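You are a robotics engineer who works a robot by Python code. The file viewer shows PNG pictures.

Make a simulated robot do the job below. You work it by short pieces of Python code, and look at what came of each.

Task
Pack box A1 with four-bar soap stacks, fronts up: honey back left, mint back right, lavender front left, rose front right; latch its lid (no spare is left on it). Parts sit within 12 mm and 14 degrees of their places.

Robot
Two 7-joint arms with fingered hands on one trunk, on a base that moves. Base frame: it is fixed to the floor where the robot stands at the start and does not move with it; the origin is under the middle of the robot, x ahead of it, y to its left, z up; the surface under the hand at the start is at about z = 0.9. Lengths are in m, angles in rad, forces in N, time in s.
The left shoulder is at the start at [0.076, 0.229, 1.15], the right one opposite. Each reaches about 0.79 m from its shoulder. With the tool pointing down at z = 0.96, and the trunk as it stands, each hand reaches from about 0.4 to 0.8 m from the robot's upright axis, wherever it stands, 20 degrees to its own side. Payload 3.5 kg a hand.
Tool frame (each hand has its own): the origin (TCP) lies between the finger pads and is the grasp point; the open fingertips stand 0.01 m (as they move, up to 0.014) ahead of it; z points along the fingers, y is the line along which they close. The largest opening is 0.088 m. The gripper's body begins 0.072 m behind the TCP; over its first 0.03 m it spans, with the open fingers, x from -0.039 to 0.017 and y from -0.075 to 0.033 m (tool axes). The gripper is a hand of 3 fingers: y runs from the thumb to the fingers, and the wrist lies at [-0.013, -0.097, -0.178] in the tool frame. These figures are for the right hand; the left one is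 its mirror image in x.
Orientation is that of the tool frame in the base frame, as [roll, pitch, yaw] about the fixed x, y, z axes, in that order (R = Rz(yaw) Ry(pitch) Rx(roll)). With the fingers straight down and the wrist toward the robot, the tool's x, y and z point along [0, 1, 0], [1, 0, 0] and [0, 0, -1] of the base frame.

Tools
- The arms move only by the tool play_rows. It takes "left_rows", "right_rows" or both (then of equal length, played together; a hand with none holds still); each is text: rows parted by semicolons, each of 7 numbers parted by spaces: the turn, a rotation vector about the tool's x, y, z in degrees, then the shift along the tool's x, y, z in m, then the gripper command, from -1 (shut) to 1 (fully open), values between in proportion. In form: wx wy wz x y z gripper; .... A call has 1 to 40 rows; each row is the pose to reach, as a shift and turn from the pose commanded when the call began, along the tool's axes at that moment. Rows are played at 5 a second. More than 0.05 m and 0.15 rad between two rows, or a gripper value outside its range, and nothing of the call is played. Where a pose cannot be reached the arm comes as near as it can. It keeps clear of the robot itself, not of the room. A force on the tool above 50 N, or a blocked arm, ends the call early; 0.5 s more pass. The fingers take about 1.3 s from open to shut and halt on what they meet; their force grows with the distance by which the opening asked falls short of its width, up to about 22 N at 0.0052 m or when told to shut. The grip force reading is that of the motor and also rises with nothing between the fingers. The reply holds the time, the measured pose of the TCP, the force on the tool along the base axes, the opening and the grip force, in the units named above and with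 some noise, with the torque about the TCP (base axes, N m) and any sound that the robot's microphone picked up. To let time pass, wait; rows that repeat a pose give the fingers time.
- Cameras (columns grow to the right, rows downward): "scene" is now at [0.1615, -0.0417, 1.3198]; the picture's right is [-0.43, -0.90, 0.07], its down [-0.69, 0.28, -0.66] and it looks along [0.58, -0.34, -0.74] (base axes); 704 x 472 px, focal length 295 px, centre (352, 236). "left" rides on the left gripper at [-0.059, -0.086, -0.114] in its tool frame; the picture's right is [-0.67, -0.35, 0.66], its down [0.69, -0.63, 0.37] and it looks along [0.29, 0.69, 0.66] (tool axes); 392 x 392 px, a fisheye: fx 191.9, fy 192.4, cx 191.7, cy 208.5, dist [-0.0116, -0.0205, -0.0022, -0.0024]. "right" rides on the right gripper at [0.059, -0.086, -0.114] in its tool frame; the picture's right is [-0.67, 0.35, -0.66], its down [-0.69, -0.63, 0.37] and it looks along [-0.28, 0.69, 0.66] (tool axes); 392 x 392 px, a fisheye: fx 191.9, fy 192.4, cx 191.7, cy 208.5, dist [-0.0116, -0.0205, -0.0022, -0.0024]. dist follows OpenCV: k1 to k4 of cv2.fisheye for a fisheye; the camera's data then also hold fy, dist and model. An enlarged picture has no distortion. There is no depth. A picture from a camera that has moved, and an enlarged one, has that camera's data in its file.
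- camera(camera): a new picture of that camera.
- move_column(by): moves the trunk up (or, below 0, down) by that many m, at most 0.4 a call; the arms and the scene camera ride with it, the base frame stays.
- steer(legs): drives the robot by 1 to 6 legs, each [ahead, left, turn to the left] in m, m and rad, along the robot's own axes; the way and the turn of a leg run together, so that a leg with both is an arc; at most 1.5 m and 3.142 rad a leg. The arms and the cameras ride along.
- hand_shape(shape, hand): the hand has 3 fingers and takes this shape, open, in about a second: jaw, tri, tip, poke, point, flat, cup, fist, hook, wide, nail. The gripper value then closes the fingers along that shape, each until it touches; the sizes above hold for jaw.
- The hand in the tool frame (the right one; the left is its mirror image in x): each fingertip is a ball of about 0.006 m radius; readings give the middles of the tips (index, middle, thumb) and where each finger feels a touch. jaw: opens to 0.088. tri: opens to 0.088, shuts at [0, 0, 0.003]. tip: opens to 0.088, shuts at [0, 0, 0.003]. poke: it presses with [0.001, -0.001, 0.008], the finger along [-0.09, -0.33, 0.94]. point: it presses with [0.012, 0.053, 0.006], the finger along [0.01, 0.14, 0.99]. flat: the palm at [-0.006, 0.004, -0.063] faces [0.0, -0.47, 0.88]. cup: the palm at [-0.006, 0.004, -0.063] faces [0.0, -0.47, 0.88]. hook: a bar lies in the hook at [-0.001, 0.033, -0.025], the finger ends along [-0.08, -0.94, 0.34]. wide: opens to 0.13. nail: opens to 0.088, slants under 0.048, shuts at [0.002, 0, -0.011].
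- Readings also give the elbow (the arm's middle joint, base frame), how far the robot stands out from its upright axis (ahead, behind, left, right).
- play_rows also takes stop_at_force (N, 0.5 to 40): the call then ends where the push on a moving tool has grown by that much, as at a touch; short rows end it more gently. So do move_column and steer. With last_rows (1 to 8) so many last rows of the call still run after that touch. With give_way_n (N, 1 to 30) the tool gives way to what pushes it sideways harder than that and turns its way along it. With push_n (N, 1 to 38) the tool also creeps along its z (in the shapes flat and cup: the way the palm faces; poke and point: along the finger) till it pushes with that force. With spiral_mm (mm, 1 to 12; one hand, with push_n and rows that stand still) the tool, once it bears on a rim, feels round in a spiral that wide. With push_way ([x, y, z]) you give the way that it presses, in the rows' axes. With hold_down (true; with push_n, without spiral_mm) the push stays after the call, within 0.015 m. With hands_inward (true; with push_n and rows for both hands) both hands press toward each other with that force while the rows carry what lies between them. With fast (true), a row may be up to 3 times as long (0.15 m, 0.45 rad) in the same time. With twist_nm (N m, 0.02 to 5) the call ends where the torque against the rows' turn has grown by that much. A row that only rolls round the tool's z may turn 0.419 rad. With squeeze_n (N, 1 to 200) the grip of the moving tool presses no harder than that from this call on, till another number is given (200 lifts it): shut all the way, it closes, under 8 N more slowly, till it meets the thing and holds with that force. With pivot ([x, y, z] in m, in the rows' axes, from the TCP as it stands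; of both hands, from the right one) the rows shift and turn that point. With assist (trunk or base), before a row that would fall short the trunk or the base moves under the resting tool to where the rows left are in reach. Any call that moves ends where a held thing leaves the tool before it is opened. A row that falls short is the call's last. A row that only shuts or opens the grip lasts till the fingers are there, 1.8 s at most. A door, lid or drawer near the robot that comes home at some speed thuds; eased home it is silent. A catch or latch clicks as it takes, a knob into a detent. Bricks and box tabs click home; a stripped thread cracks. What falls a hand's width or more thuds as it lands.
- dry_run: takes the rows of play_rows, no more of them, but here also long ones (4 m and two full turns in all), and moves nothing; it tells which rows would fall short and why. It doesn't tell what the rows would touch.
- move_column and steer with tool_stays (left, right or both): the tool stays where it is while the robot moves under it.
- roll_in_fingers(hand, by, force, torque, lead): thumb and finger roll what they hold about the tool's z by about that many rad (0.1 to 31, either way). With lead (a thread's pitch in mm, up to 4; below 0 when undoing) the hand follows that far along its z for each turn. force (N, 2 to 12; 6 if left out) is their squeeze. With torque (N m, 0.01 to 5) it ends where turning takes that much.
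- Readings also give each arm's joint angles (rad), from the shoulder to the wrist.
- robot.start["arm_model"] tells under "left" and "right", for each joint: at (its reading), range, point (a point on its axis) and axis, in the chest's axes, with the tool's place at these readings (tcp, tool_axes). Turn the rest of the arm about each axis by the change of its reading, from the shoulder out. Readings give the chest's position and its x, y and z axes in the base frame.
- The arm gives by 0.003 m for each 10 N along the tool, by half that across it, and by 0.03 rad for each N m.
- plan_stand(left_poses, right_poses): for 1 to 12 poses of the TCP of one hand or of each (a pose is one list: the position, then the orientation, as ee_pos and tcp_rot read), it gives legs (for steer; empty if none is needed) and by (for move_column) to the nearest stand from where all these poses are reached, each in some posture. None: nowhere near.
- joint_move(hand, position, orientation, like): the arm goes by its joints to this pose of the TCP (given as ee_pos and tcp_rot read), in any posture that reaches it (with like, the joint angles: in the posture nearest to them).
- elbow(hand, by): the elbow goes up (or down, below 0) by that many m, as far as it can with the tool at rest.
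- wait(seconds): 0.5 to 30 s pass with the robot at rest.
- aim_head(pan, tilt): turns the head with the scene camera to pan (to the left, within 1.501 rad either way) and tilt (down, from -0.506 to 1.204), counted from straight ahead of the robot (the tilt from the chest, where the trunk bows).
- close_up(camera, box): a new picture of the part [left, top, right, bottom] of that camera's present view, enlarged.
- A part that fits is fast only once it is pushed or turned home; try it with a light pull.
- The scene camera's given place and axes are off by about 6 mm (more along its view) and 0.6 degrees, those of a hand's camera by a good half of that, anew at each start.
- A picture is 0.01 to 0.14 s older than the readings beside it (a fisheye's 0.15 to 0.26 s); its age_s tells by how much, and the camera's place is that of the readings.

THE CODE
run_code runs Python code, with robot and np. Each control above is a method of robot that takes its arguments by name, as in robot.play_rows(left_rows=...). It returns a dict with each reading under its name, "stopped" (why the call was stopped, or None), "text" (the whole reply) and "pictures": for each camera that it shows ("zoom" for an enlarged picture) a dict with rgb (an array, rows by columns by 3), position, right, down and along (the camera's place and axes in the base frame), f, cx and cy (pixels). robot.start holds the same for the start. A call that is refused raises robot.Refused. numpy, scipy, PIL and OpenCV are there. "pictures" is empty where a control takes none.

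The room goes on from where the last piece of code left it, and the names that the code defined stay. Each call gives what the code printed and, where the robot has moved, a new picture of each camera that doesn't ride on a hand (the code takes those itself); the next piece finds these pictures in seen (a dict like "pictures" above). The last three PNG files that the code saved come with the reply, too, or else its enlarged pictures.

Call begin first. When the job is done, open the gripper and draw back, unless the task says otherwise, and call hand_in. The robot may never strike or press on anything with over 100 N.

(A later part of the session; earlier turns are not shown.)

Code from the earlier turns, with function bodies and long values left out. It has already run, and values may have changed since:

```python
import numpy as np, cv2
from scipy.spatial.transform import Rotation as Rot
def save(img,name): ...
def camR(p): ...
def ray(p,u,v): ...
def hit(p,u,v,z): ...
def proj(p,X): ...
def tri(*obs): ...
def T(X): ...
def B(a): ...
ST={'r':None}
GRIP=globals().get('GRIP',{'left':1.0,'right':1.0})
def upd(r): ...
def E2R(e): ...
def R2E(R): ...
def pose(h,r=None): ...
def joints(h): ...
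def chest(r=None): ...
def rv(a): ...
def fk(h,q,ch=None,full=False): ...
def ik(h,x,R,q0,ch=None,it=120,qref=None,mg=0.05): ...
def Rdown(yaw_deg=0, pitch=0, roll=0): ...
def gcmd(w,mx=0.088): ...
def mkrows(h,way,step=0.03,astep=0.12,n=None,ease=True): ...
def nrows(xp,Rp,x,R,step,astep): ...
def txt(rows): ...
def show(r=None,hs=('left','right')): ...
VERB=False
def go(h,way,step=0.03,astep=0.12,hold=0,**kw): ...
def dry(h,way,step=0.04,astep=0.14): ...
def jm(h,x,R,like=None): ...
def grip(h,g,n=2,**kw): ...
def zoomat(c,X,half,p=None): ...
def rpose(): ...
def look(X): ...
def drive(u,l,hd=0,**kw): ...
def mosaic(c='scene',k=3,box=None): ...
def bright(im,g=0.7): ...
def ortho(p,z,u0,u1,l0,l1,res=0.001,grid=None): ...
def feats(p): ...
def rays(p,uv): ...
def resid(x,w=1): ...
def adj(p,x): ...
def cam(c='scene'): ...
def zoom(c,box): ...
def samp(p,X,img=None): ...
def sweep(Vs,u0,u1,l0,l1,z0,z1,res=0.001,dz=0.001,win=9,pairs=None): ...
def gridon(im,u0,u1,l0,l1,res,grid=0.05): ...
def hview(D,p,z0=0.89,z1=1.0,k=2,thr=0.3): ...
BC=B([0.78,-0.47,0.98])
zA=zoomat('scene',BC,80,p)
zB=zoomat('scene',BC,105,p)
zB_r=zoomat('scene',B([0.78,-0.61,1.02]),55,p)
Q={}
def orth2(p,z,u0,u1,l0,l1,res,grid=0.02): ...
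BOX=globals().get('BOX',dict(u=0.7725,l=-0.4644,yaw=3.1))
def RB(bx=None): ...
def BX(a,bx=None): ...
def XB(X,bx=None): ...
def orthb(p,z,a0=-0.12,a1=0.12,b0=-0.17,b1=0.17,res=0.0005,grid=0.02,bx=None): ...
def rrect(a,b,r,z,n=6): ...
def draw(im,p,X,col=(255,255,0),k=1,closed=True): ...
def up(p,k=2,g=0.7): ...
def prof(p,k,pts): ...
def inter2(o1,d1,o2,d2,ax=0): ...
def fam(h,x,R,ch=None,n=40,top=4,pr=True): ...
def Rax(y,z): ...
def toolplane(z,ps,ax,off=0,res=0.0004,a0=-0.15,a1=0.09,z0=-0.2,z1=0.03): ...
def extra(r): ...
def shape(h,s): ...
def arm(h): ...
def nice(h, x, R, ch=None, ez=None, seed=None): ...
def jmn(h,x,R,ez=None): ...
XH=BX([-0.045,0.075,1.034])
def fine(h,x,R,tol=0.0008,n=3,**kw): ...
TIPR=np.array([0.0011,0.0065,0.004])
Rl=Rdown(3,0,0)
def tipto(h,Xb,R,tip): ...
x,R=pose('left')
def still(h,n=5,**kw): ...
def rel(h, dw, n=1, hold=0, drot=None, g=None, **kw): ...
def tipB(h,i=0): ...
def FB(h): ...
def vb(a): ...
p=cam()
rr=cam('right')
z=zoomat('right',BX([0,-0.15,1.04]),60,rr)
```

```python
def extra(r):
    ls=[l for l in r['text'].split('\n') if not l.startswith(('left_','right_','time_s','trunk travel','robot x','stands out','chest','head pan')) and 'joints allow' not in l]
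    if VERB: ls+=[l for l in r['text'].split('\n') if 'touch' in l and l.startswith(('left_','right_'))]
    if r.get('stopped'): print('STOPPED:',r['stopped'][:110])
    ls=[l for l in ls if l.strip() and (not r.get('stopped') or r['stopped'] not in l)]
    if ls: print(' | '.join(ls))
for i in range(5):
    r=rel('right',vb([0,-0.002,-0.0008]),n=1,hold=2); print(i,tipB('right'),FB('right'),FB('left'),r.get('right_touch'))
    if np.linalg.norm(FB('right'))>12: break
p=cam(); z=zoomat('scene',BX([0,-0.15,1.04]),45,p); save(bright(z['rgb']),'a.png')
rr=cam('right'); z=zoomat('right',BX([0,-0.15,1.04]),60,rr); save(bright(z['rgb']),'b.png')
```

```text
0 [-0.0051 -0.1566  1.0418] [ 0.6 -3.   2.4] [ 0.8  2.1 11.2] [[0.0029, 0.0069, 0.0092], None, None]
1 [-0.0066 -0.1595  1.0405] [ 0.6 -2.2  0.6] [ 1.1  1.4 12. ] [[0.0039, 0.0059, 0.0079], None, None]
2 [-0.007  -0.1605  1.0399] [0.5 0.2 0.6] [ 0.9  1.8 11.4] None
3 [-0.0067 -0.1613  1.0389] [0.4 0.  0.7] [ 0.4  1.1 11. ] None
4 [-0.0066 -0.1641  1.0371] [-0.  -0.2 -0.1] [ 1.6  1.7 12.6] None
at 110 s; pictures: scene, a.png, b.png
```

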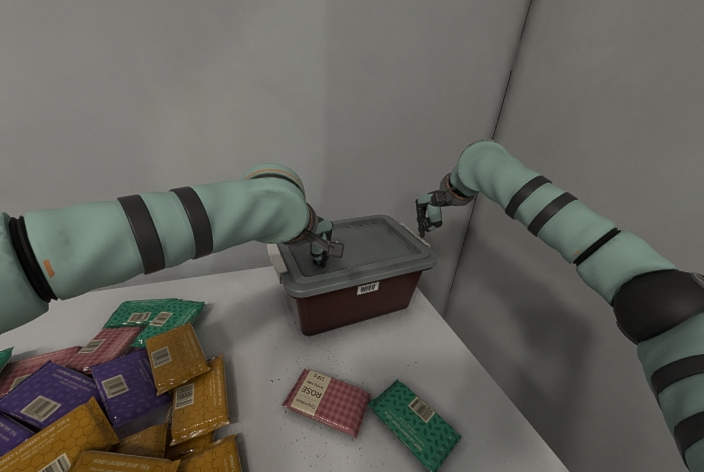

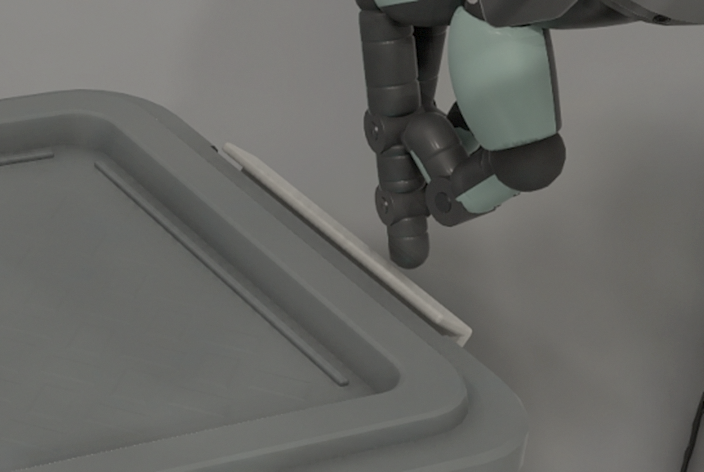

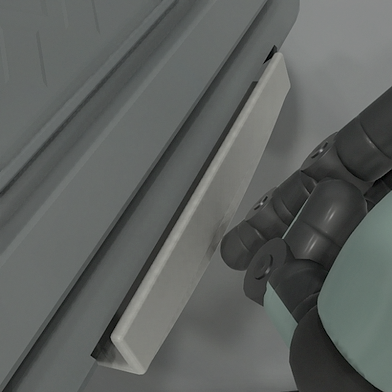

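```python
zs=zoomat('scene',BX([0,-0.15,1.04]),45,p); zr=z
for nm,a,b in [('near_in',(455,333),(116,341)),('far_in',(225,145),(279,54)),('near_out',(471,331),(146,373))]:
    X,e=tri((zs,*a),(zr,*b)); print(nm,XB(X),e)
for k in ('Rnear_in','Rnear_out','Rfar_in','Rfar_out','Lnear_in','Lnear_out','Lnear_bot'): print(k,XB(B(Q[k])))
save(up(zr,2),'b.png'); save(up(zs,2),'a.png')
```

```text
near_in [-0.0441 -0.1542  1.0328] [0.0006, 0.0006]
far_in [ 0.0699 -0.1492  1.0359] [0.0012, 0.0012]
near_out [-0.0436 -0.1631  1.0313] [0.0019, 0.0019]
Rnear_in [-0.0539 -0.1361  1.0437]
Rnear_out [-0.0512 -0.1512  1.0416]
Rfar_in [ 0.0546 -0.1372  1.0426]
Rfar_out [ 0.0521 -0.1487  1.0443]
Lnear_in [-0.0534  0.1365  1.0433]
Lnear_out [-0.0504  0.1492  1.0406]
Lnear_bot [-0.0483  0.149   1.0157]
at 110 s; pictures: b.png, a.png
```

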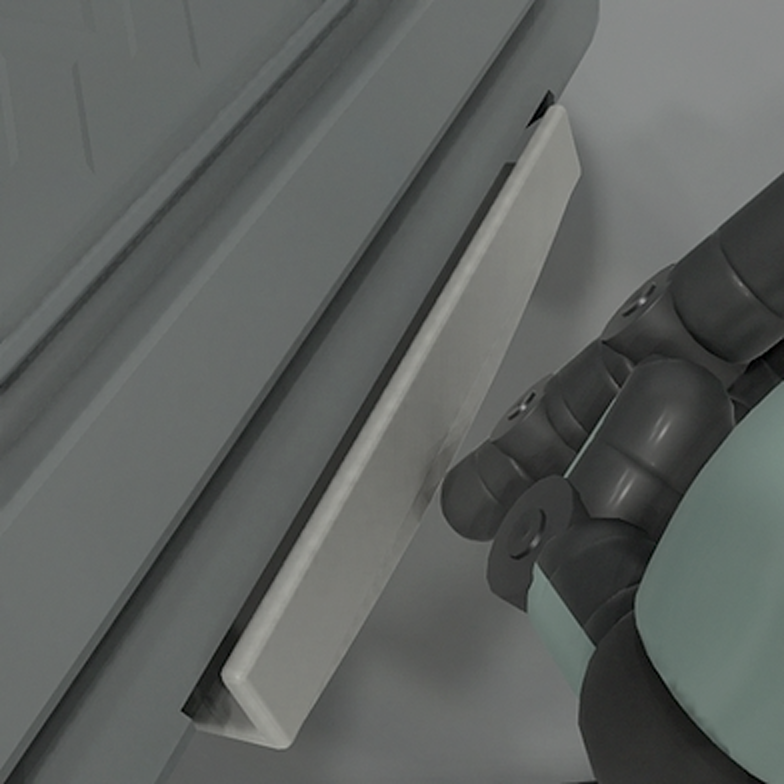

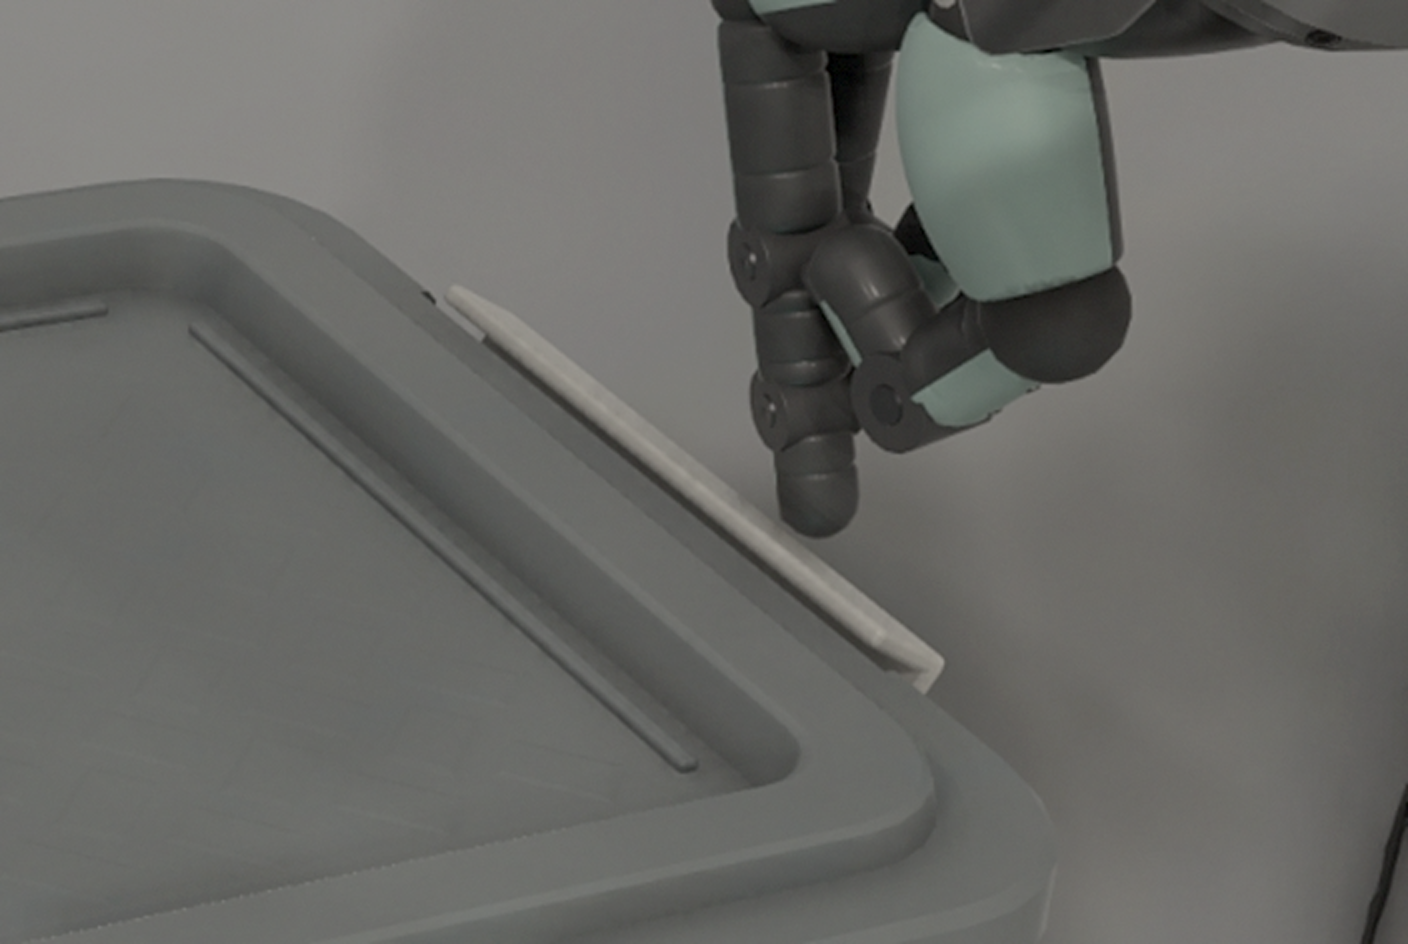

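```python
def hita(p,u,v,a,ax=0):
    o,d=ray(p,u,v); o=XB(o); d=d@RB(); return o+d*(a-o[ax])/d[ax]
n_in=hita(zs,877/2,634/2,-0.0539); f_in=hita(zs,452/2,287/2,0.0546); n_out=hita(zs,941/2,661/2,-0.0539)
print(n_in,f_in,n_out)
c_in=hita(zB_r,1125-704,728-472,-0.0539); c_out=hita(zB_r,1156-704,721-472,-0.0539); print(c_in,c_out)
def ang(a,b): return np.degrees(np.arctan2(b[2]-a[2],-(b[1]-a[1])))
da=ang(n_in,n_out)-ang(c_in,c_out); print(ang(n_in,n_out),ang(c_in,c_out))
t=np.radians(da); M=np.array([[np.cos(t),-np.sin(t)],[np.sin(t),np.cos(t)]])
p0=np.array([-c_in[1],c_in[2]]); p1=np.array([-n_in[1],n_in[2]])
print('hinge',np.linalg.solve(np.eye(2)-M,p1-M@p0))
```

```text
[-0.0539 -0.1401  1.0457] [ 0.0546 -0.1402  1.0437] [-0.0539 -0.1514  1.0396]
[-0.0539 -0.1365  1.0434] [-0.0539 -0.1485  1.0442]
-28.188257508698 3.4732806433957344
hinge [0.1422 1.0383]
at 110 s; pictures: none, as the robot has not moved
```

```python
BOX0=dict(BOX)
refs=[XB(hit(zB,885/2,204/2,1.036)),XB(hit(zB,1113/2,391/2,1.036)),XB(hit(zB,921/2,212/2,1.036))]
now=[XB(hit(zs,105/2,310/2,1.036)),XB(hit(zs,690/2,764/2,1.036)),XB(hit(zs,193/2,328/2,1.036))]
print(np.array(refs),np.array(now)-np.array(refs))
p=cam(); zz=zoomat('scene',BC,115,p)
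save(np.hstack([orthb(zz,1.043,-0.15,0.13),orthb(zB,1.043,-0.15,0.13)]),'a.png')
```

```text
[[ 0.0748 -0.0997  1.036 ]
 [-0.064  -0.1102  1.036 ]
 [ 0.0653 -0.1095  1.036 ]] [[0.001  0.0057 0.    ]
 [0.0029 0.0014 0.    ]
 [0.0015 0.0054 0.    ]]
at 110 s; pictures: a.png
```

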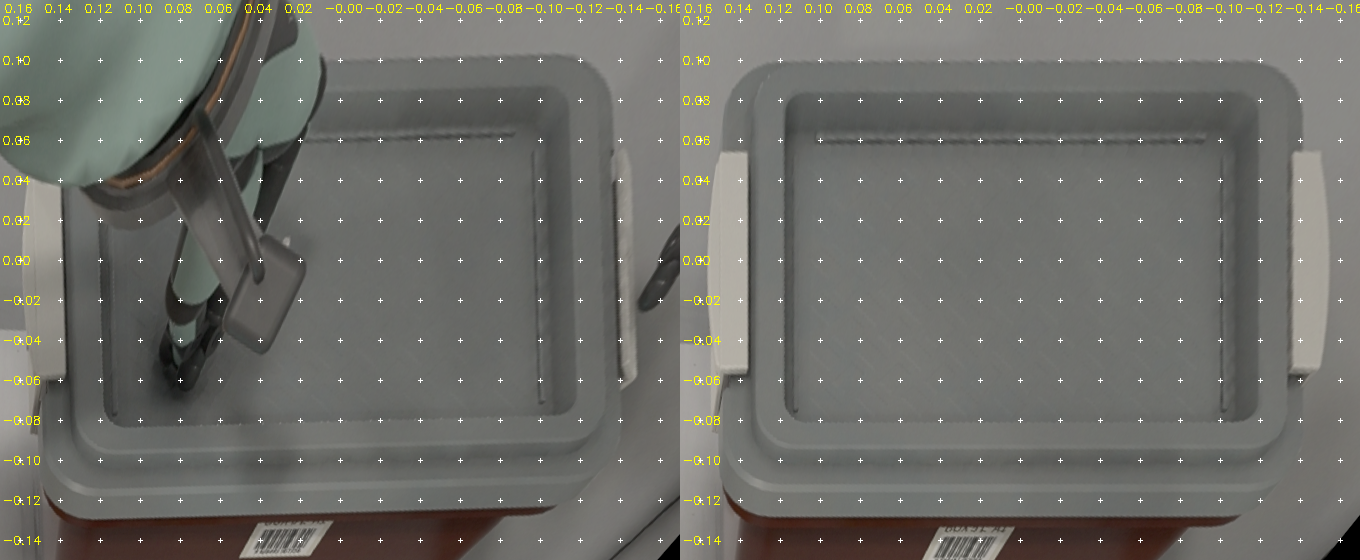

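```python
from scipy.optimize import minimize
from scipy.ndimage import map_coordinates
def rr_pts(a,b,r,z,ds=0.003):
    P=[];N=[]
    for t in np.arange(-(b-r),b-r,ds):
        P+=[[a,t,z],[-a,t,z]];N+=[[1,0,0],[-1,0,0]]
    for t in np.arange(-(a-r),a-r,ds):
        P+=[[t,b,z],[t,-b,z]];N+=[[0,1,0],[0,-1,0]]
    return np.array(P),np.array(N,float)
def edgefit(ps,curves,bx0,free=(),sig=(3,1.5,0.8),sel=None):
    ps=ps if isinstance(ps,list) else [ps]
    x=np.zeros(3+len(free))
    for sg in sig:
        Gs=[cv2.GaussianBlur(bright(p['rgb']).astype(np.float32),(0,0),sg) for p in ps]
        def cost(x):
            bx=dict(u=bx0['u']+x[0]/1000,l=bx0['l']+x[1]/1000,yaw=bx0['yaw']+x[2]/2); c=0
            cv=[list(k) for k in curves]
            for (i,j),v in zip(free,x[3:]): cv[i][j]+=v/1000
            for k,k0 in zip(cv,curves):
                P,N=rr_pts(*k0); 
                if sel is not None: m=sel(P,N); P,N=P[m],N[m]
                P=P+N*np.array([k[0]-k0[0],k[1]-k0[1],0])+[0,0,k[3]-k0[3]]
                for p,G in zip(ps,Gs):
                    e=0.0004*max(1,sg*0.7)
                    u1=proj(p,BX(P+N*e,bx))-0.5; u0=proj(p,BX(P-N*e,bx))-0.5
                    d=np.stack([map_coordinates(G[...,ch],u1.T[::-1],order=1,mode='nearest')-map_coordinates(G[...,ch],u0.T[::-1],order=1,mode='nearest') for ch in range(3)],1)
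                    c-=np.sqrt(np.minimum(np.linalg.norm(d,axis=1),25)+0.1).mean()
            return c
        s=minimize(cost,x,method='Nelder-Mead',options=dict(initial_simplex=np.vstack([x,x+np.eye(len(x))*sg*0.7]),xatol=0.05,fatol=1e-3)); x=s.x
    cv=[list(k) for k in curves]
    for (i,j),v in zip(free,x[3:]): cv[i][j]+=v/1000
    return dict(u=round(bx0['u']+x[0]/1000,4),l=round(bx0['l']+x[1]/1000,4),yaw=round(bx0['yaw']+x[2]/2,2)),np.array(cv)
b0,cv=edgefit([zA,zB],[(0.082,0.118,0.012,1.043),(0.096,0.133,0.025,1.043)],BOX0,free=[(0,0),(0,1),(0,3),(1,0),(1,1),(1,3)]); print(b0,cv)
LIDC=[tuple(c) for c in cv]
BOX=dict(b0); cl={k:XB(B(Q[k])) for k in Q}
c_in=hita(zB_r,1125-704,728-472,cl['Rnear_in'][0]); c_out=hita(zB_r,1156-704,721-472,cl['Rnear_in'][0]); print(c_in,c_out)
b1,_=edgefit(zz,LIDC,dict(u=b0['u']+0.001,l=b0['l']+0.003,yaw=b0['yaw']+1.5)); print(b1); BOX=b1
n_in=hita(zs,877/2,634/2,cl['Rnear_in'][0]); f_in=hita(zs,452/2,287/2,cl['Rfar_in'][0]); n_out=hita(zs,941/2,661/2,cl['Rnear_in'][0]); print(n_in,f_in,n_out,tipB('right'))
da=ang(n_in,n_out)-ang(c_in,c_out); t=np.radians(da); M=np.array([[np.cos(t),-np.sin(t)],[np.sin(t),np.cos(t)]])
p0=np.array([-c_in[1],c_in[2]]); p1=np.array([-n_in[1],n_in[2]]); print(da,'hinge',np.linalg.solve(np.eye(2)-M,p1-M@p0))
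im=up(zz)
for c in LIDC: draw(im,zz,BX(rrect(*c)),k=2)
save(im[150:800,150:1300],'a.png')
```

```text
{'u': np.float64(0.7759), 'l': np.float64(-0.4654), 'yaw': np.float64(3.11)} [[0.0827 0.1188 0.012  1.0417]
 [0.0977 0.1355 0.025  1.043 ]]
[-0.0573 -0.1353  1.0434] [-0.0573 -0.1473  1.0442]
{'u': np.float64(0.7762), 'l': np.float64(-0.4628), 'yaw': np.float64(4.62)}
[-0.0573 -0.1436  1.0426] [ 0.0513 -0.1459  1.0413] [-0.0573 -0.1553  1.0363] [-0.0148 -0.1652  1.0371]
-31.95511816541642 hinge [0.138  1.0286]
at 110 s; pictures: a.png
```

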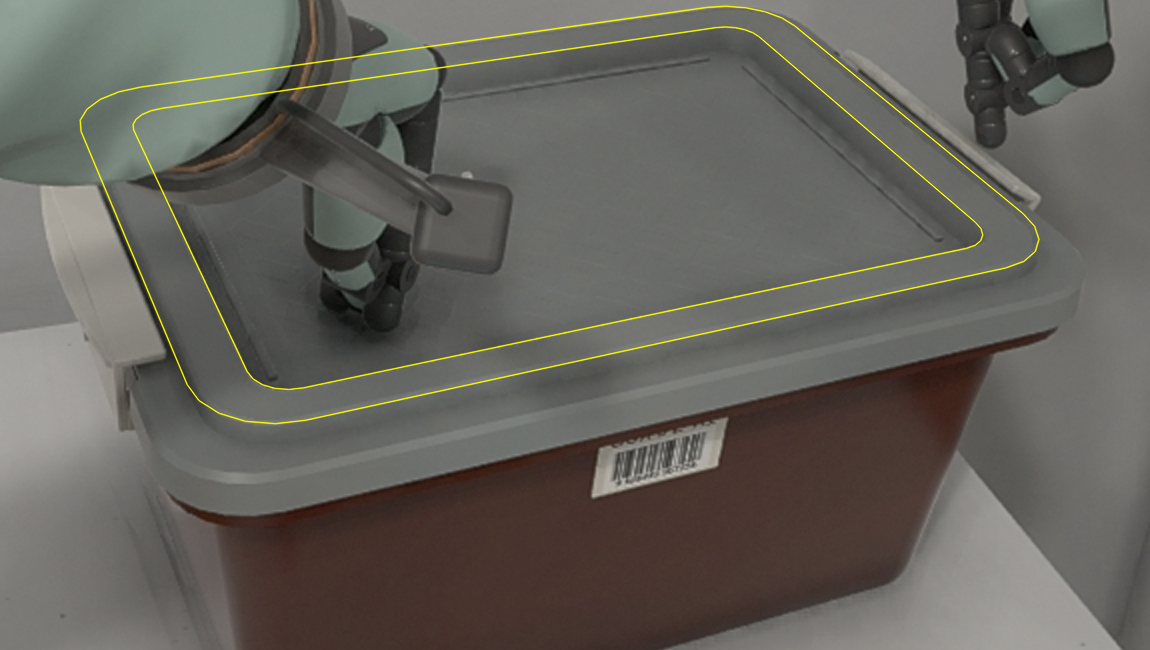

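```python
b0,cv=edgefit([zA,zB],[(0.082,0.118,0.012,1.0435),(0.096,0.133,0.025,1.0435)],BOX0,free=[(0,0),(0,1),(1,0),(1,1)]); print(b0,cv); LIDC=[tuple(c) for c in cv]
BOX,_=edgefit(zz,LIDC,dict(u=b0['u'],l=b0['l']+0.003,yaw=b0['yaw']+1.5)); print(BOX)
def tipgo(h,Xb,n=None,step=0.004,hold=1,**kw):
    d=vb(np.array(Xb)-tipB(h)); n=n or max(1,int(np.ceil(np.linalg.norm(d)/step)))
    r=rel(h,d,n=n,hold=hold,**kw); print(h,'tip',tipB(h),FB(h),r.get(h+'_touch')); return r
tipgo('right',[-0.004,-0.165,1.056]); tipgo('right',[-0.002,-0.156,1.056])
for tg in ([-0.002,-0.156,1.043],[-0.002,-0.158,1.038],[-0.002,-0.160,1.033],[-0.002,-0.162,1.028]):
    r=tipgo('right',tg,step=0.0015,stop_at_force=4,hold=0)
    if r['stopped']: break
p=cam(); z=zoomat('scene',BX([0,-0.15,1.04]),45,p); save(bright(z['rgb']),'a.png')
rr=cam('right'); z=zoomat('right',BX([0,-0.15,1.04]),60,rr); save(up(z),'b.png')
```

```text
{'u': np.float64(0.7736), 'l': np.float64(-0.4646), 'yaw': np.float64(3.12)} [[0.0824 0.1183 0.012  1.0435]
 [0.0961 0.1359 0.025  1.0435]]
{'u': np.float64(0.7739), 'l': np.float64(-0.4619), 'yaw': np.float64(4.71)}
right tip [-0.0043 -0.1657  1.0557] [ 1.   0.6 -0.2] None
right tip [-0.003  -0.1558  1.0561] [-0.1  0.3  0.1] None
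right tip [-0.0004 -0.1547  1.0462] [-0.4 -0.   1.2] [[0.0045, 0.0039, 0.009], None, None]
STOPPED: stopped in row 5 (right hand): the force on the tool changed by as much as was asked; the commanded pose now l
right tip [-0.0002 -0.1576  1.0407] [ 0.8 -2.9  1.4] [[0.0042, 0.0042, 0.0084], None, None]
at 116 s; pictures: scene, a.png, b.png
```

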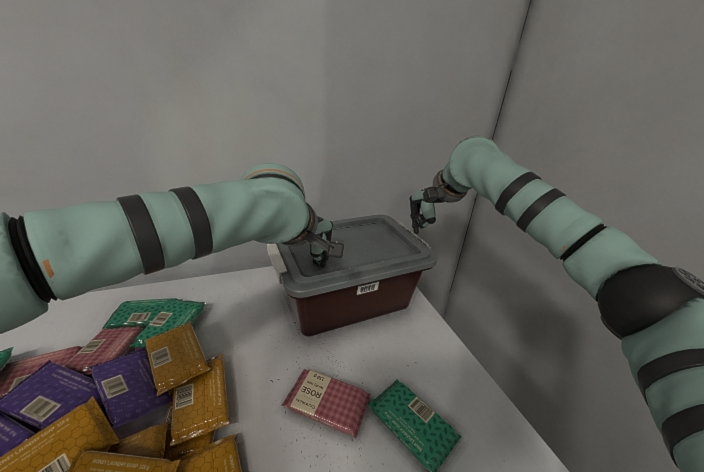

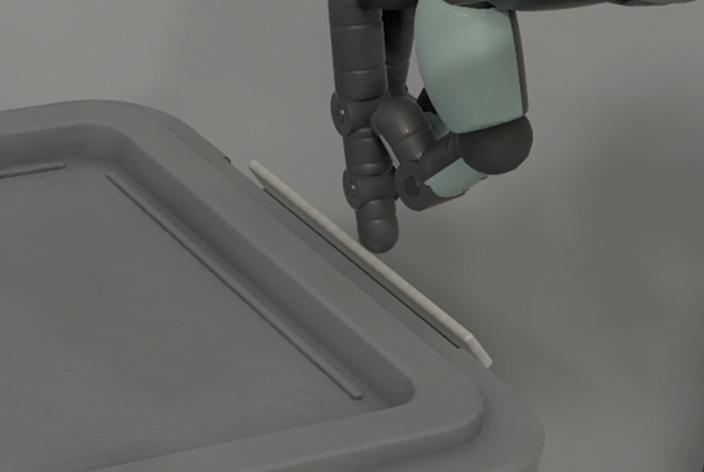

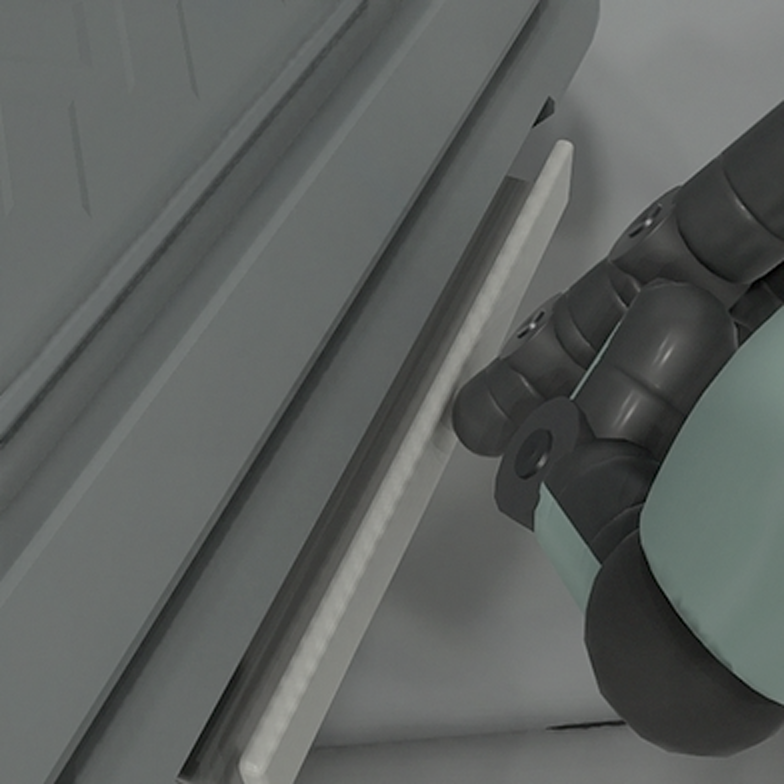

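```python
tipgo('right',[-0.002,-0.160,1.055]); tipgo('right',[-0.002,-0.143,1.054])
for tg in ([-0.002,-0.143,1.047],[-0.002,-0.152,1.046],[-0.002,-0.157,1.041],[-0.002,-0.160,1.036]):
    r=tipgo('right',tg,step=0.0015,stop_at_force=4,hold=0)
    if r['stopped']: break
p=cam(); z=zoomat('scene',BX([0,-0.15,1.04]),45,p); save(bright(z['rgb']),'a.png')
rr=cam('right'); z=zoomat('right',BX([0,-0.15,1.04]),70,rr); save(up(z),'b.png')
```

```text
right tip [-0.0037 -0.1584  1.054 ] [-0.3  1.   0.5] None
right tip [-0.0017 -0.1428  1.0532] [-0.9 -0.3 -0.5] None
right tip [-0.0024 -0.1441  1.049 ] [ 0.  -0.1  0.3] None
right tip [-0.0013 -0.1522  1.0456] [-0.2  0.   0.1] None
right tip [-0.0019 -0.1581  1.041 ] [0.7 0.  0. ] None
right tip [-0.0031 -0.16    1.0353] [0.8 0.6 0.3] None
at 123 s; pictures: scene, a.png, b.png
```

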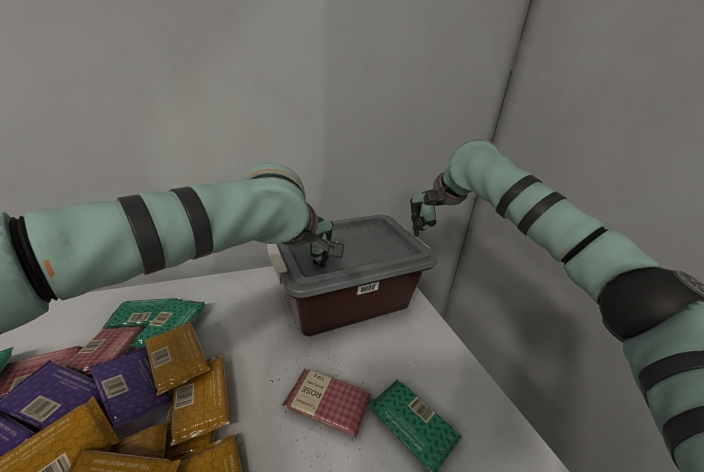

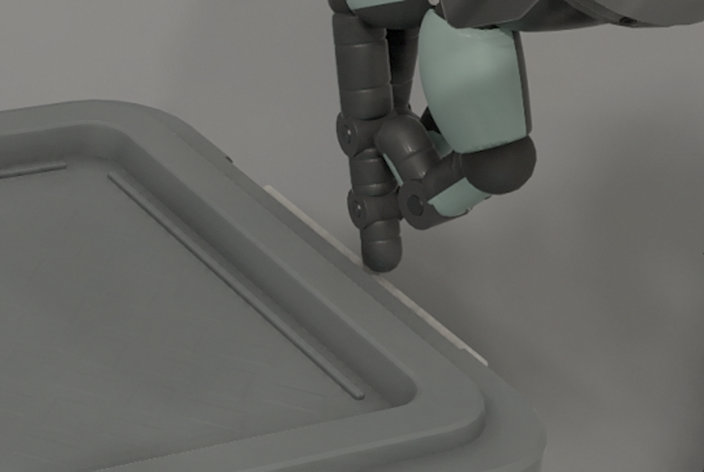

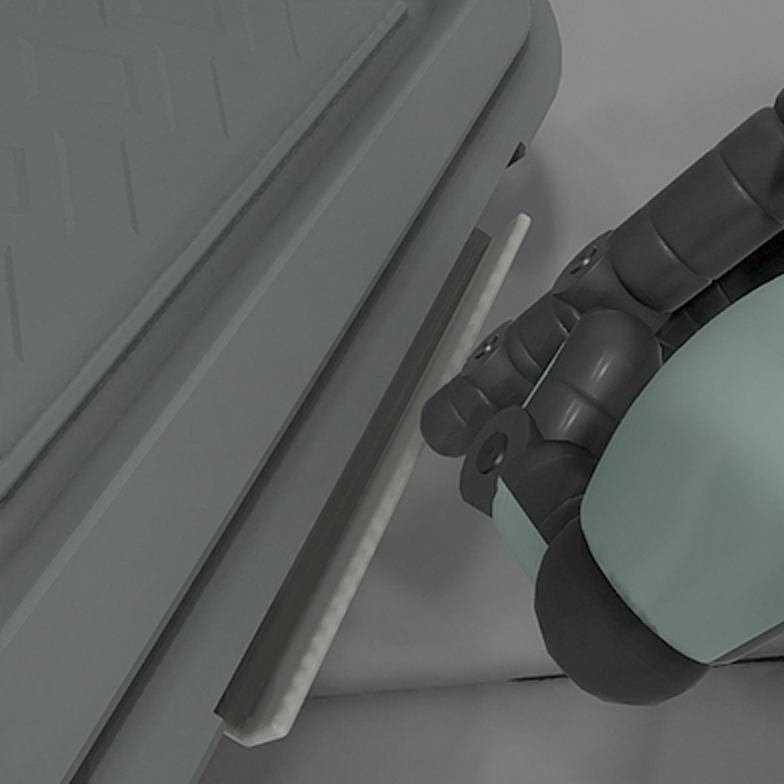

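```python
rel('right',vb([0,-0.003,0.07]),n=4,hold=1)
rel('left',[0,0,0.05],n=4,hold=1)
shape('left','poke'); still('left',3)
Rl=Rdown(-25,0,-5)
TL=np.array(ST['r']['left_fingertips'])[0]; print(TL)
go('left',(tipto('left',[-0.003,0.154,1.085],Rl,TL),Rl,None),hold=1); arm('left')
shape('right','jaw'); grip('right',-0.95)
go('right',(BX([-0.01,-0.045,1.09]),Rdown(5,0,0),None),hold=1); fine('right',BX([-0.01,-0.045,1.056]),Rdown(5,0,0))
rel('right',[0,0,-0.018],n=9,stop_at_force=3)
still('right',6,push_n=16,hold_down=True); show(); arm('right')
p=cam(); zz=zoomat('scene',BC,115,p); BOX,_=edgefit(zz,LIDC,BOX); print(BOX)
tipgo('left',[-0.003,0.1545,1.06],step=0.01); tipgo('left',[-0.003,0.1545,1.055])
z=zoomat('scene',BX([0,0.15,1.04]),45,p); save(up(z),'a.png')
```

```text
[-0.0014  0.0011  0.0023]
left q [ 2.03  0.49 -1.38  1.02  1.8  -1.23  0.96] elbow [ 0.474 -0.027  1.22 ] wrist [ 0.662 -0.244  1.258]
STOPPED: stopped in row 8 (right hand): the force on the tool changed by as much as was asked; the commanded pose now l
l T [ 0.7605 -0.3054  1.0884] y [ 0.902 -0.422  0.088] z [ 0.078 -0.041 -0.996] F [-0.3  0.7 -0.1] op 0.0 gf 0.1
r T [ 0.7654 -0.5066  1.0429] y [0.996 0.092 0.007] z [ 0.006  0.004 -1.   ] F [ 0.9 -0.3 15.4] op 0.0028 gf 0.0
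right q [ 1.49  1.05 -0.84  1.37  1.66 -1.58  0.99] elbow [ 0.429 -0.662  1.13 ] wrist [ 0.666 -0.525  1.225]
{'u': np.float64(0.7738), 'l': np.float64(-0.4618), 'yaw': np.float64(4.72)}
left tip [-0.0032  0.1557  1.059 ] [-0.4 -0.5 -0.7] None
left tip [-0.0039  0.155   1.0554] [-0.7 -1.1  0.5] None
at 148 s; pictures: scene, a.png
```

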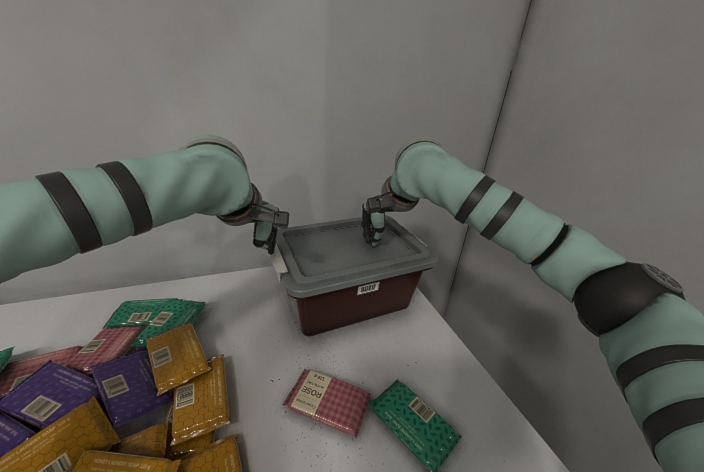

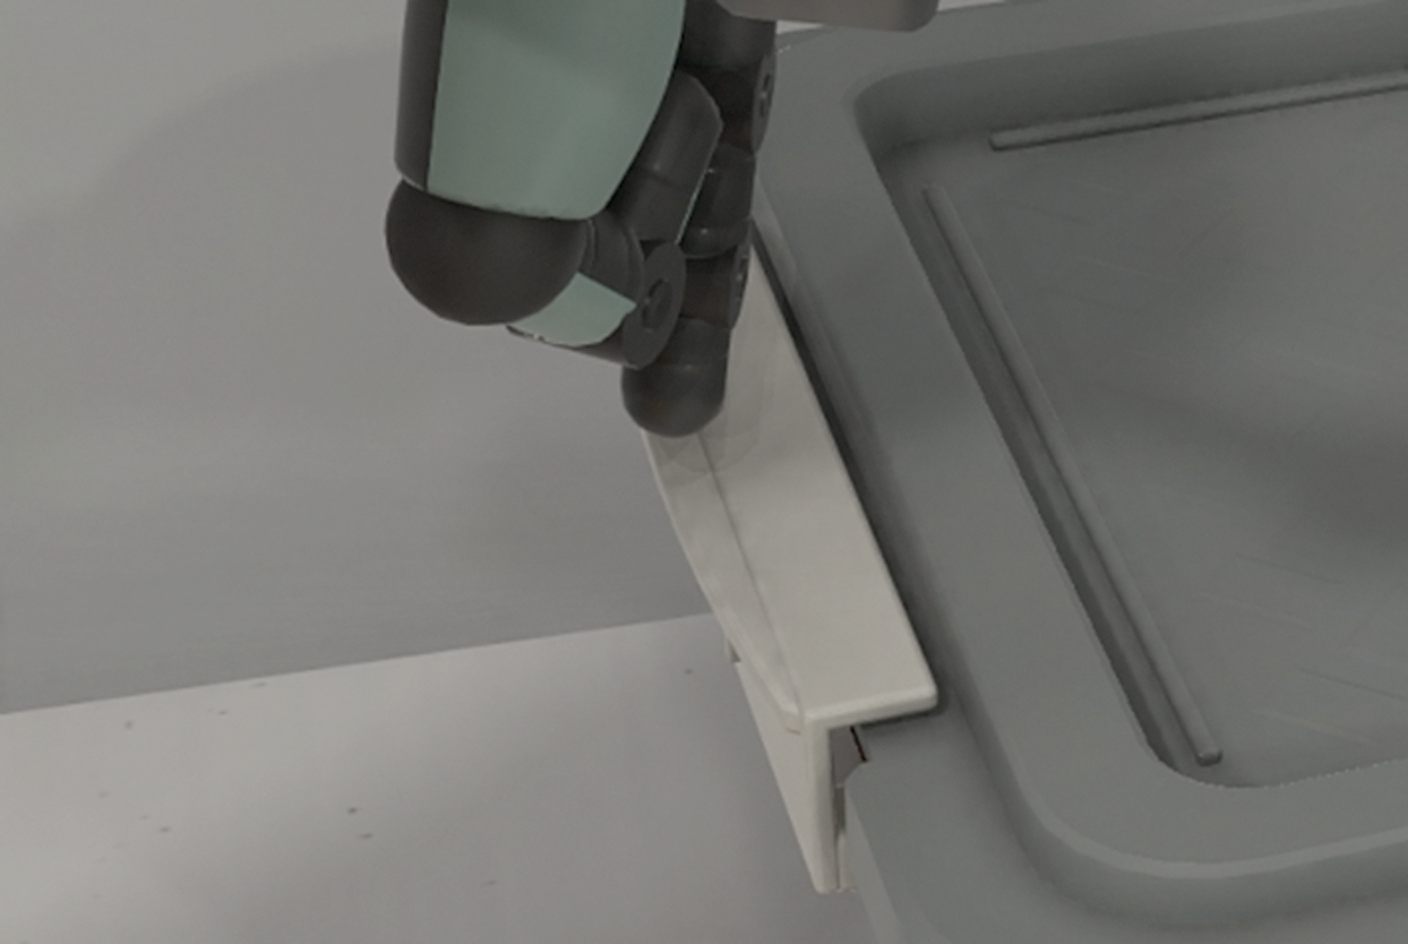

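```python
rel('left',[0,0,-0.012],n=8,stop_at_force=3); z0=tipB('left')[2]; print(tipB('left'),FB('left'))
for i in range(9):
    r=rel('left',vb([0,0.0008,-0.001]),n=1,hold=2); print(i,tipB('left'),FB('left'),FB('right'))
    if np.linalg.norm(FB('left'))>14 or tipB('left')[2]<z0-0.003: break
rel('left',vb([0,0.006,0]),n=3,hold=1); print(tipB('left'),FB('left'))
z=zoomat('scene',BX([0,0.15,1.04]),45,p); save(up(z),'a.png')
```

```text
STOPPED: stopped in row 6 (left hand): the force on the tool changed by as much as was asked; the commanded pose now li
[-0.0034  0.1527  1.0489] [-0.4 -1.3  1.5]
0 [-0.0036  0.1518  1.0492] [-0.3 -1.3  1.3] [ 2.7 -1.3 15.3]
1 [-0.0052  0.1539  1.0474] [ 1.  -1.1  5.1] [ 2.8 -1.2 16.6]
2 [-0.0044  0.1595  1.0469] [-0.4  0.2  3.1] [ 1.2 -0.7 15.7]
3 [-0.0068  0.1578  1.0441] [-0.3  0.9  1.6] [ 1.6 -0.6 14.7]
[-0.005   0.1644  1.0454] [ 0.1 -0.8 -0.6]
at 153 s; pictures: scene, a.png
```

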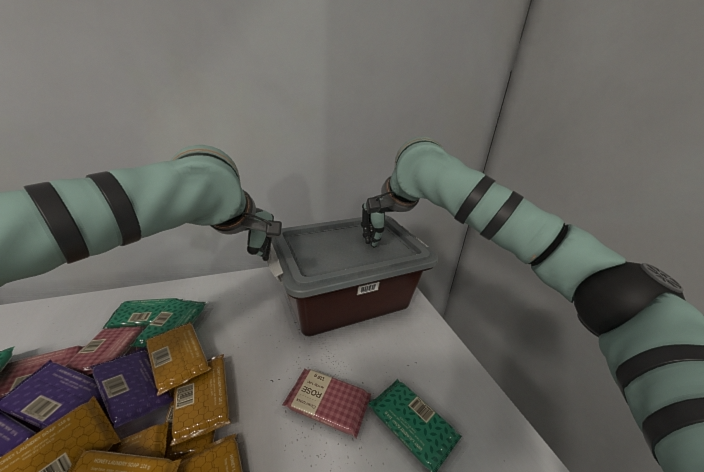

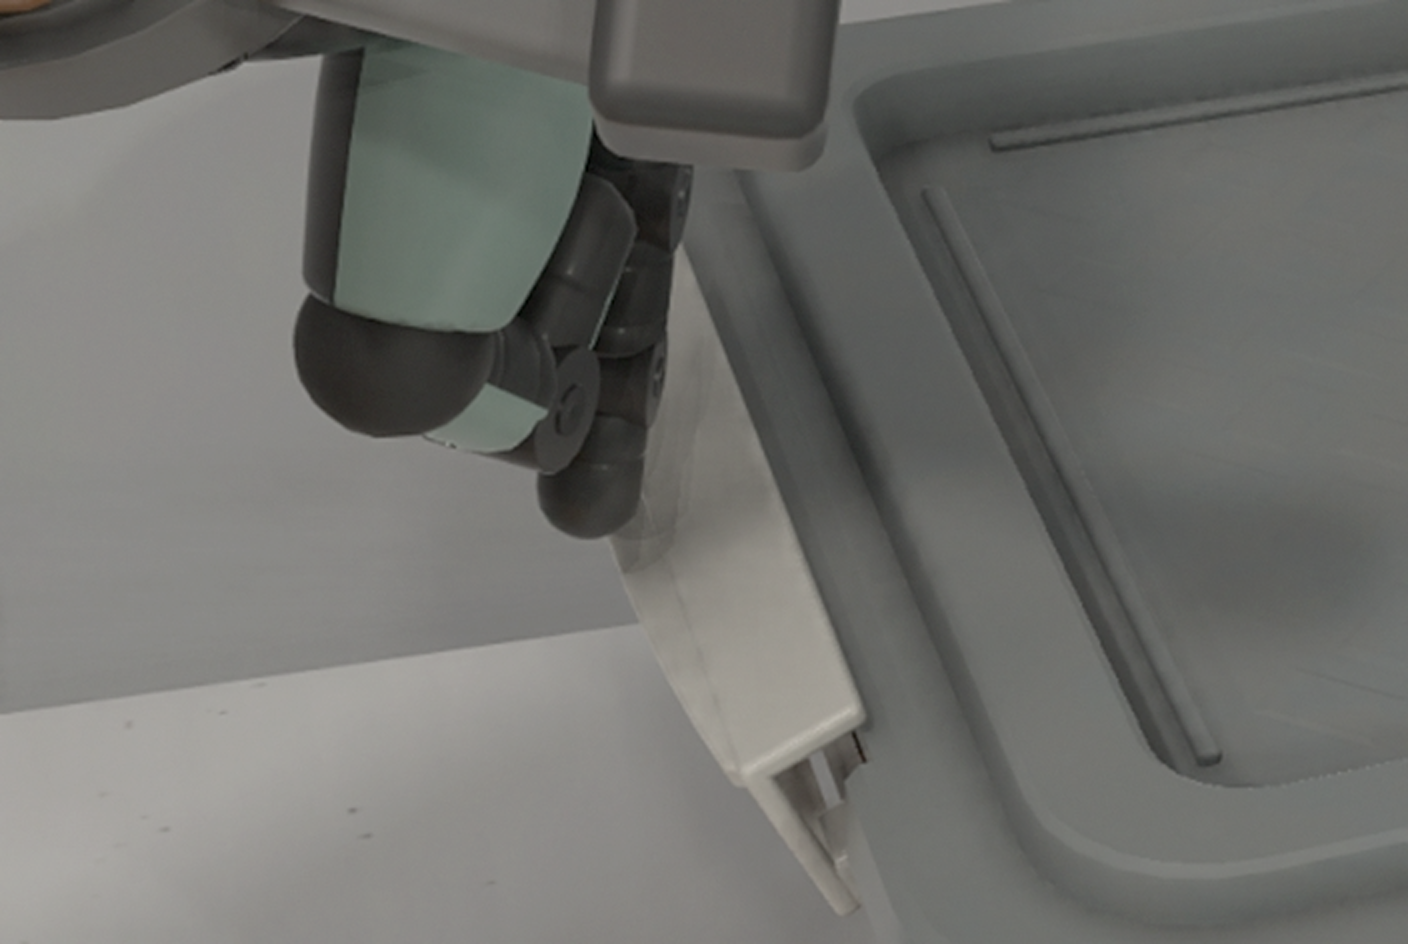

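```python
tipgo('left',[-0.003,0.160,1.052])
for tg in ([-0.003,0.159,1.044],[-0.003,0.162,1.039],[-0.003,0.166,1.035]):
    r=tipgo('left',tg,step=0.0015,stop_at_force=3,hold=0)
    if r['stopped']: break
z1=zoomat('scene',BX([0,0.15,1.04]),45,p)
tipgo('left',[-0.003,0.166,1.056]); tipgo('left',[-0.003,0.143,1.055])
for tg in ([-0.003,0.143,1.047],[-0.003,0.153,1.046],[-0.003,0.158,1.041],[-0.003,0.161,1.036]):
    r=tipgo('left',tg,step=0.0015,stop_at_force=4,hold=0)
    if r['stopped']: break
rel('left',vb([0,0.0,0.05]),n=3,hold=1)
z=zoomat('scene',BX([0,0.15,1.04]),45,p); save(up(z),'a.png'); save(bright(z1['rgb']),'b.png')
```

```text
left tip [-0.0017  0.1582  1.0504] [-0.3  0.4  0. ] None
left tip [-0.0031  0.1595  1.045 ] [-0.  -0.5 -0.7] None
STOPPED: stopped in row 4 (left hand): the force on the tool changed by as much as was asked; the commanded pose now li
left tip [-0.0005  0.159   1.0425] [ 1.   0.  -0.2] None
left tip [-0.0072  0.1668  1.0568] [0.7 0.  0.3] None
left tip [-0.0029  0.143   1.0548] [ 0.5 -0.3 -0.3] None
left tip [-0.0014  0.1417  1.0467] [0.1 0.3 0.9] None
left tip [-0.0029  0.1539  1.0461] [0.4 0.3 0.3] None
left tip [-0.0038  0.1585  1.042 ] [-0.  -0.5  0.2] None
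left tip [-0.0051  0.1629  1.0358] [-0.  -0.3 -0.1] None
at 168 s; pictures: scene, a.png, b.png
```

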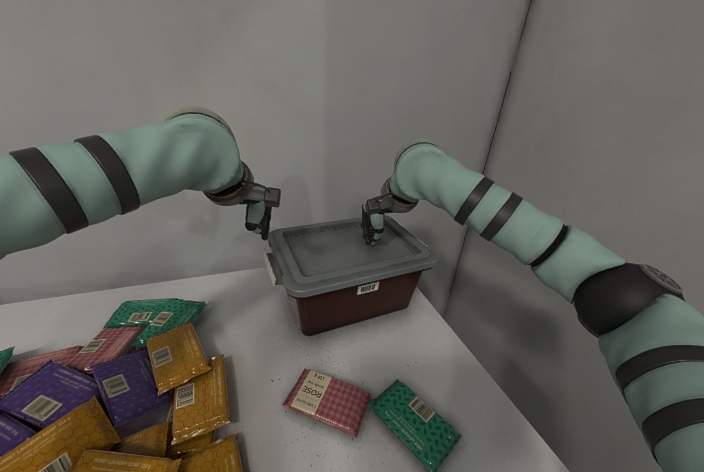

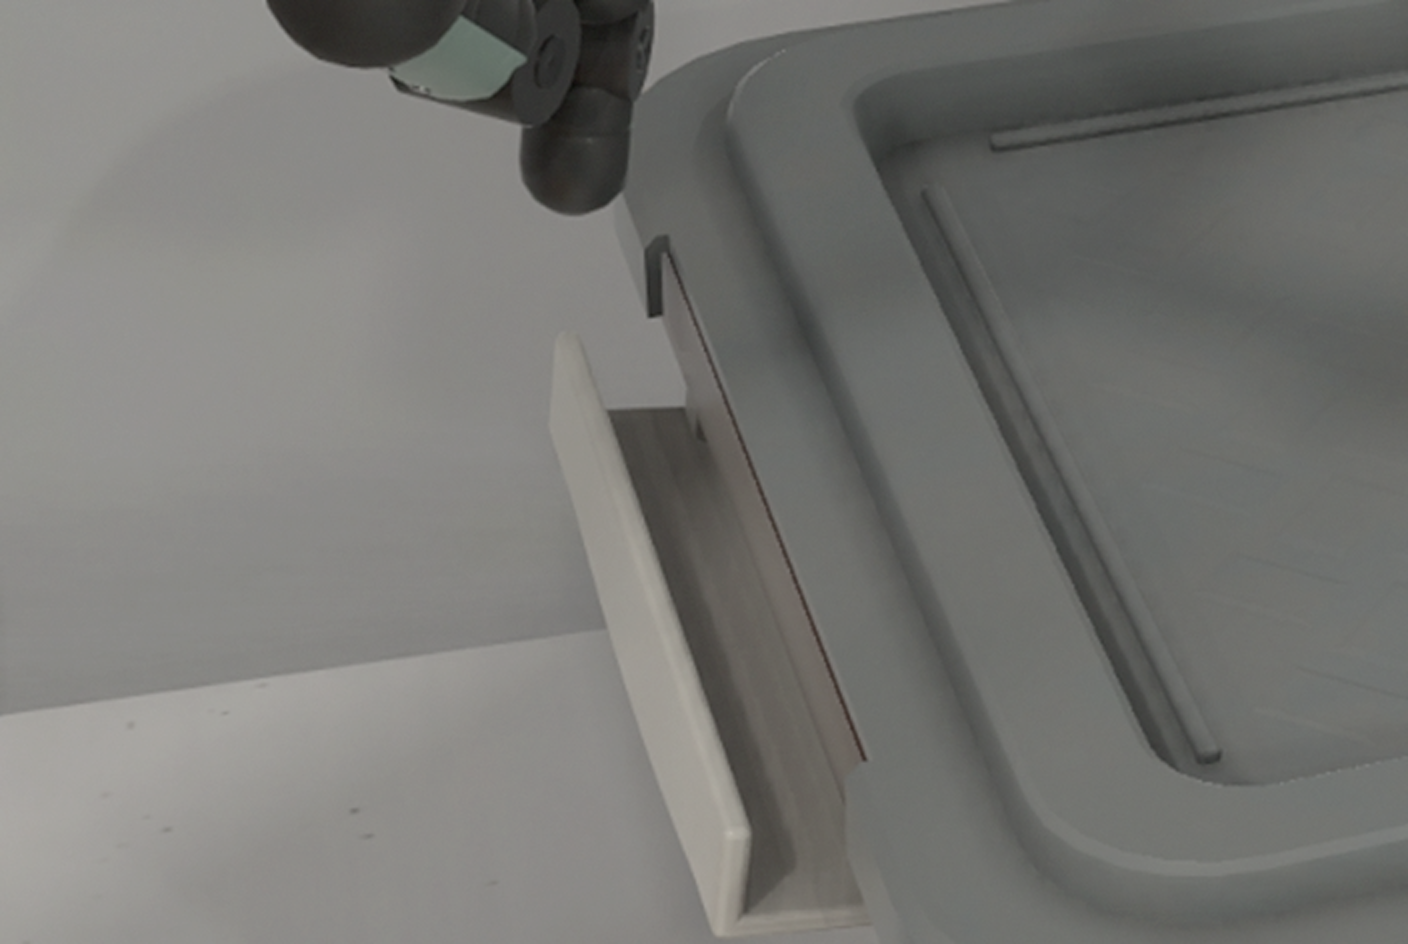

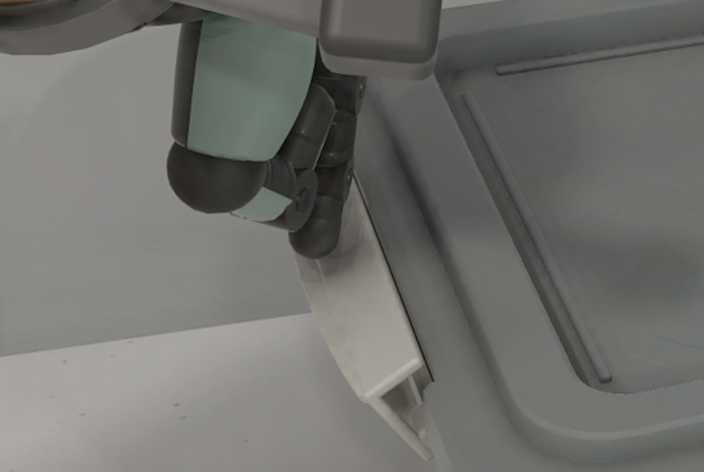

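```python
print(hita(z,738/2,828/2,-0.054),hita(z,727/2,935/2,-0.054))
rel('right',[0,0,0.08],n=4,hold=1)
go('right',(B([0.62,-0.62,1.2]),Rdown(0),1.0)); arm('right')
go('left',(B([0.62,0.0,1.2]),Rdown(-25),None)); shape('left','jaw'); arm('left')
look(B([0.5,-0.42,0.9])); p=cam()
zR1=zoomat('scene',B([0.535,-0.365,0.91]),62,p); zM1=zoomat('scene',B([0.48,-0.475,0.91]),62,p)
a=orth2(zR1,0.909,0.45,0.62,-0.45,-0.28,0.00025,0.02); b=orth2(zM1,0.909,0.40,0.57,-0.56,-0.39,0.00025,0.02)
save(np.hstack([a,b]),'a.png'); save(np.hstack([bright(zR1['rgb']),bright(zM1['rgb'])]),'b.png')
```

```text
[-0.054   0.1582  1.0302] [-0.054   0.1603  1.0164]
STOPPED: stopped in row 3 (right hand): the held thing left the tool; the commanded pose is now the measured one
right q [ 1.64  1.58 -0.74  1.64  2.2  -1.95  1.13] elbow [ 0.311 -0.745  1.214] wrist [ 0.519 -0.631  1.379]
left q [ 2.04  1.47 -1.21  1.7   2.32 -1.63  0.83] elbow [0.336 0.217 1.254] wrist [0.534 0.053 1.379]
at 178 s; pictures: scene, a.png, b.png
```

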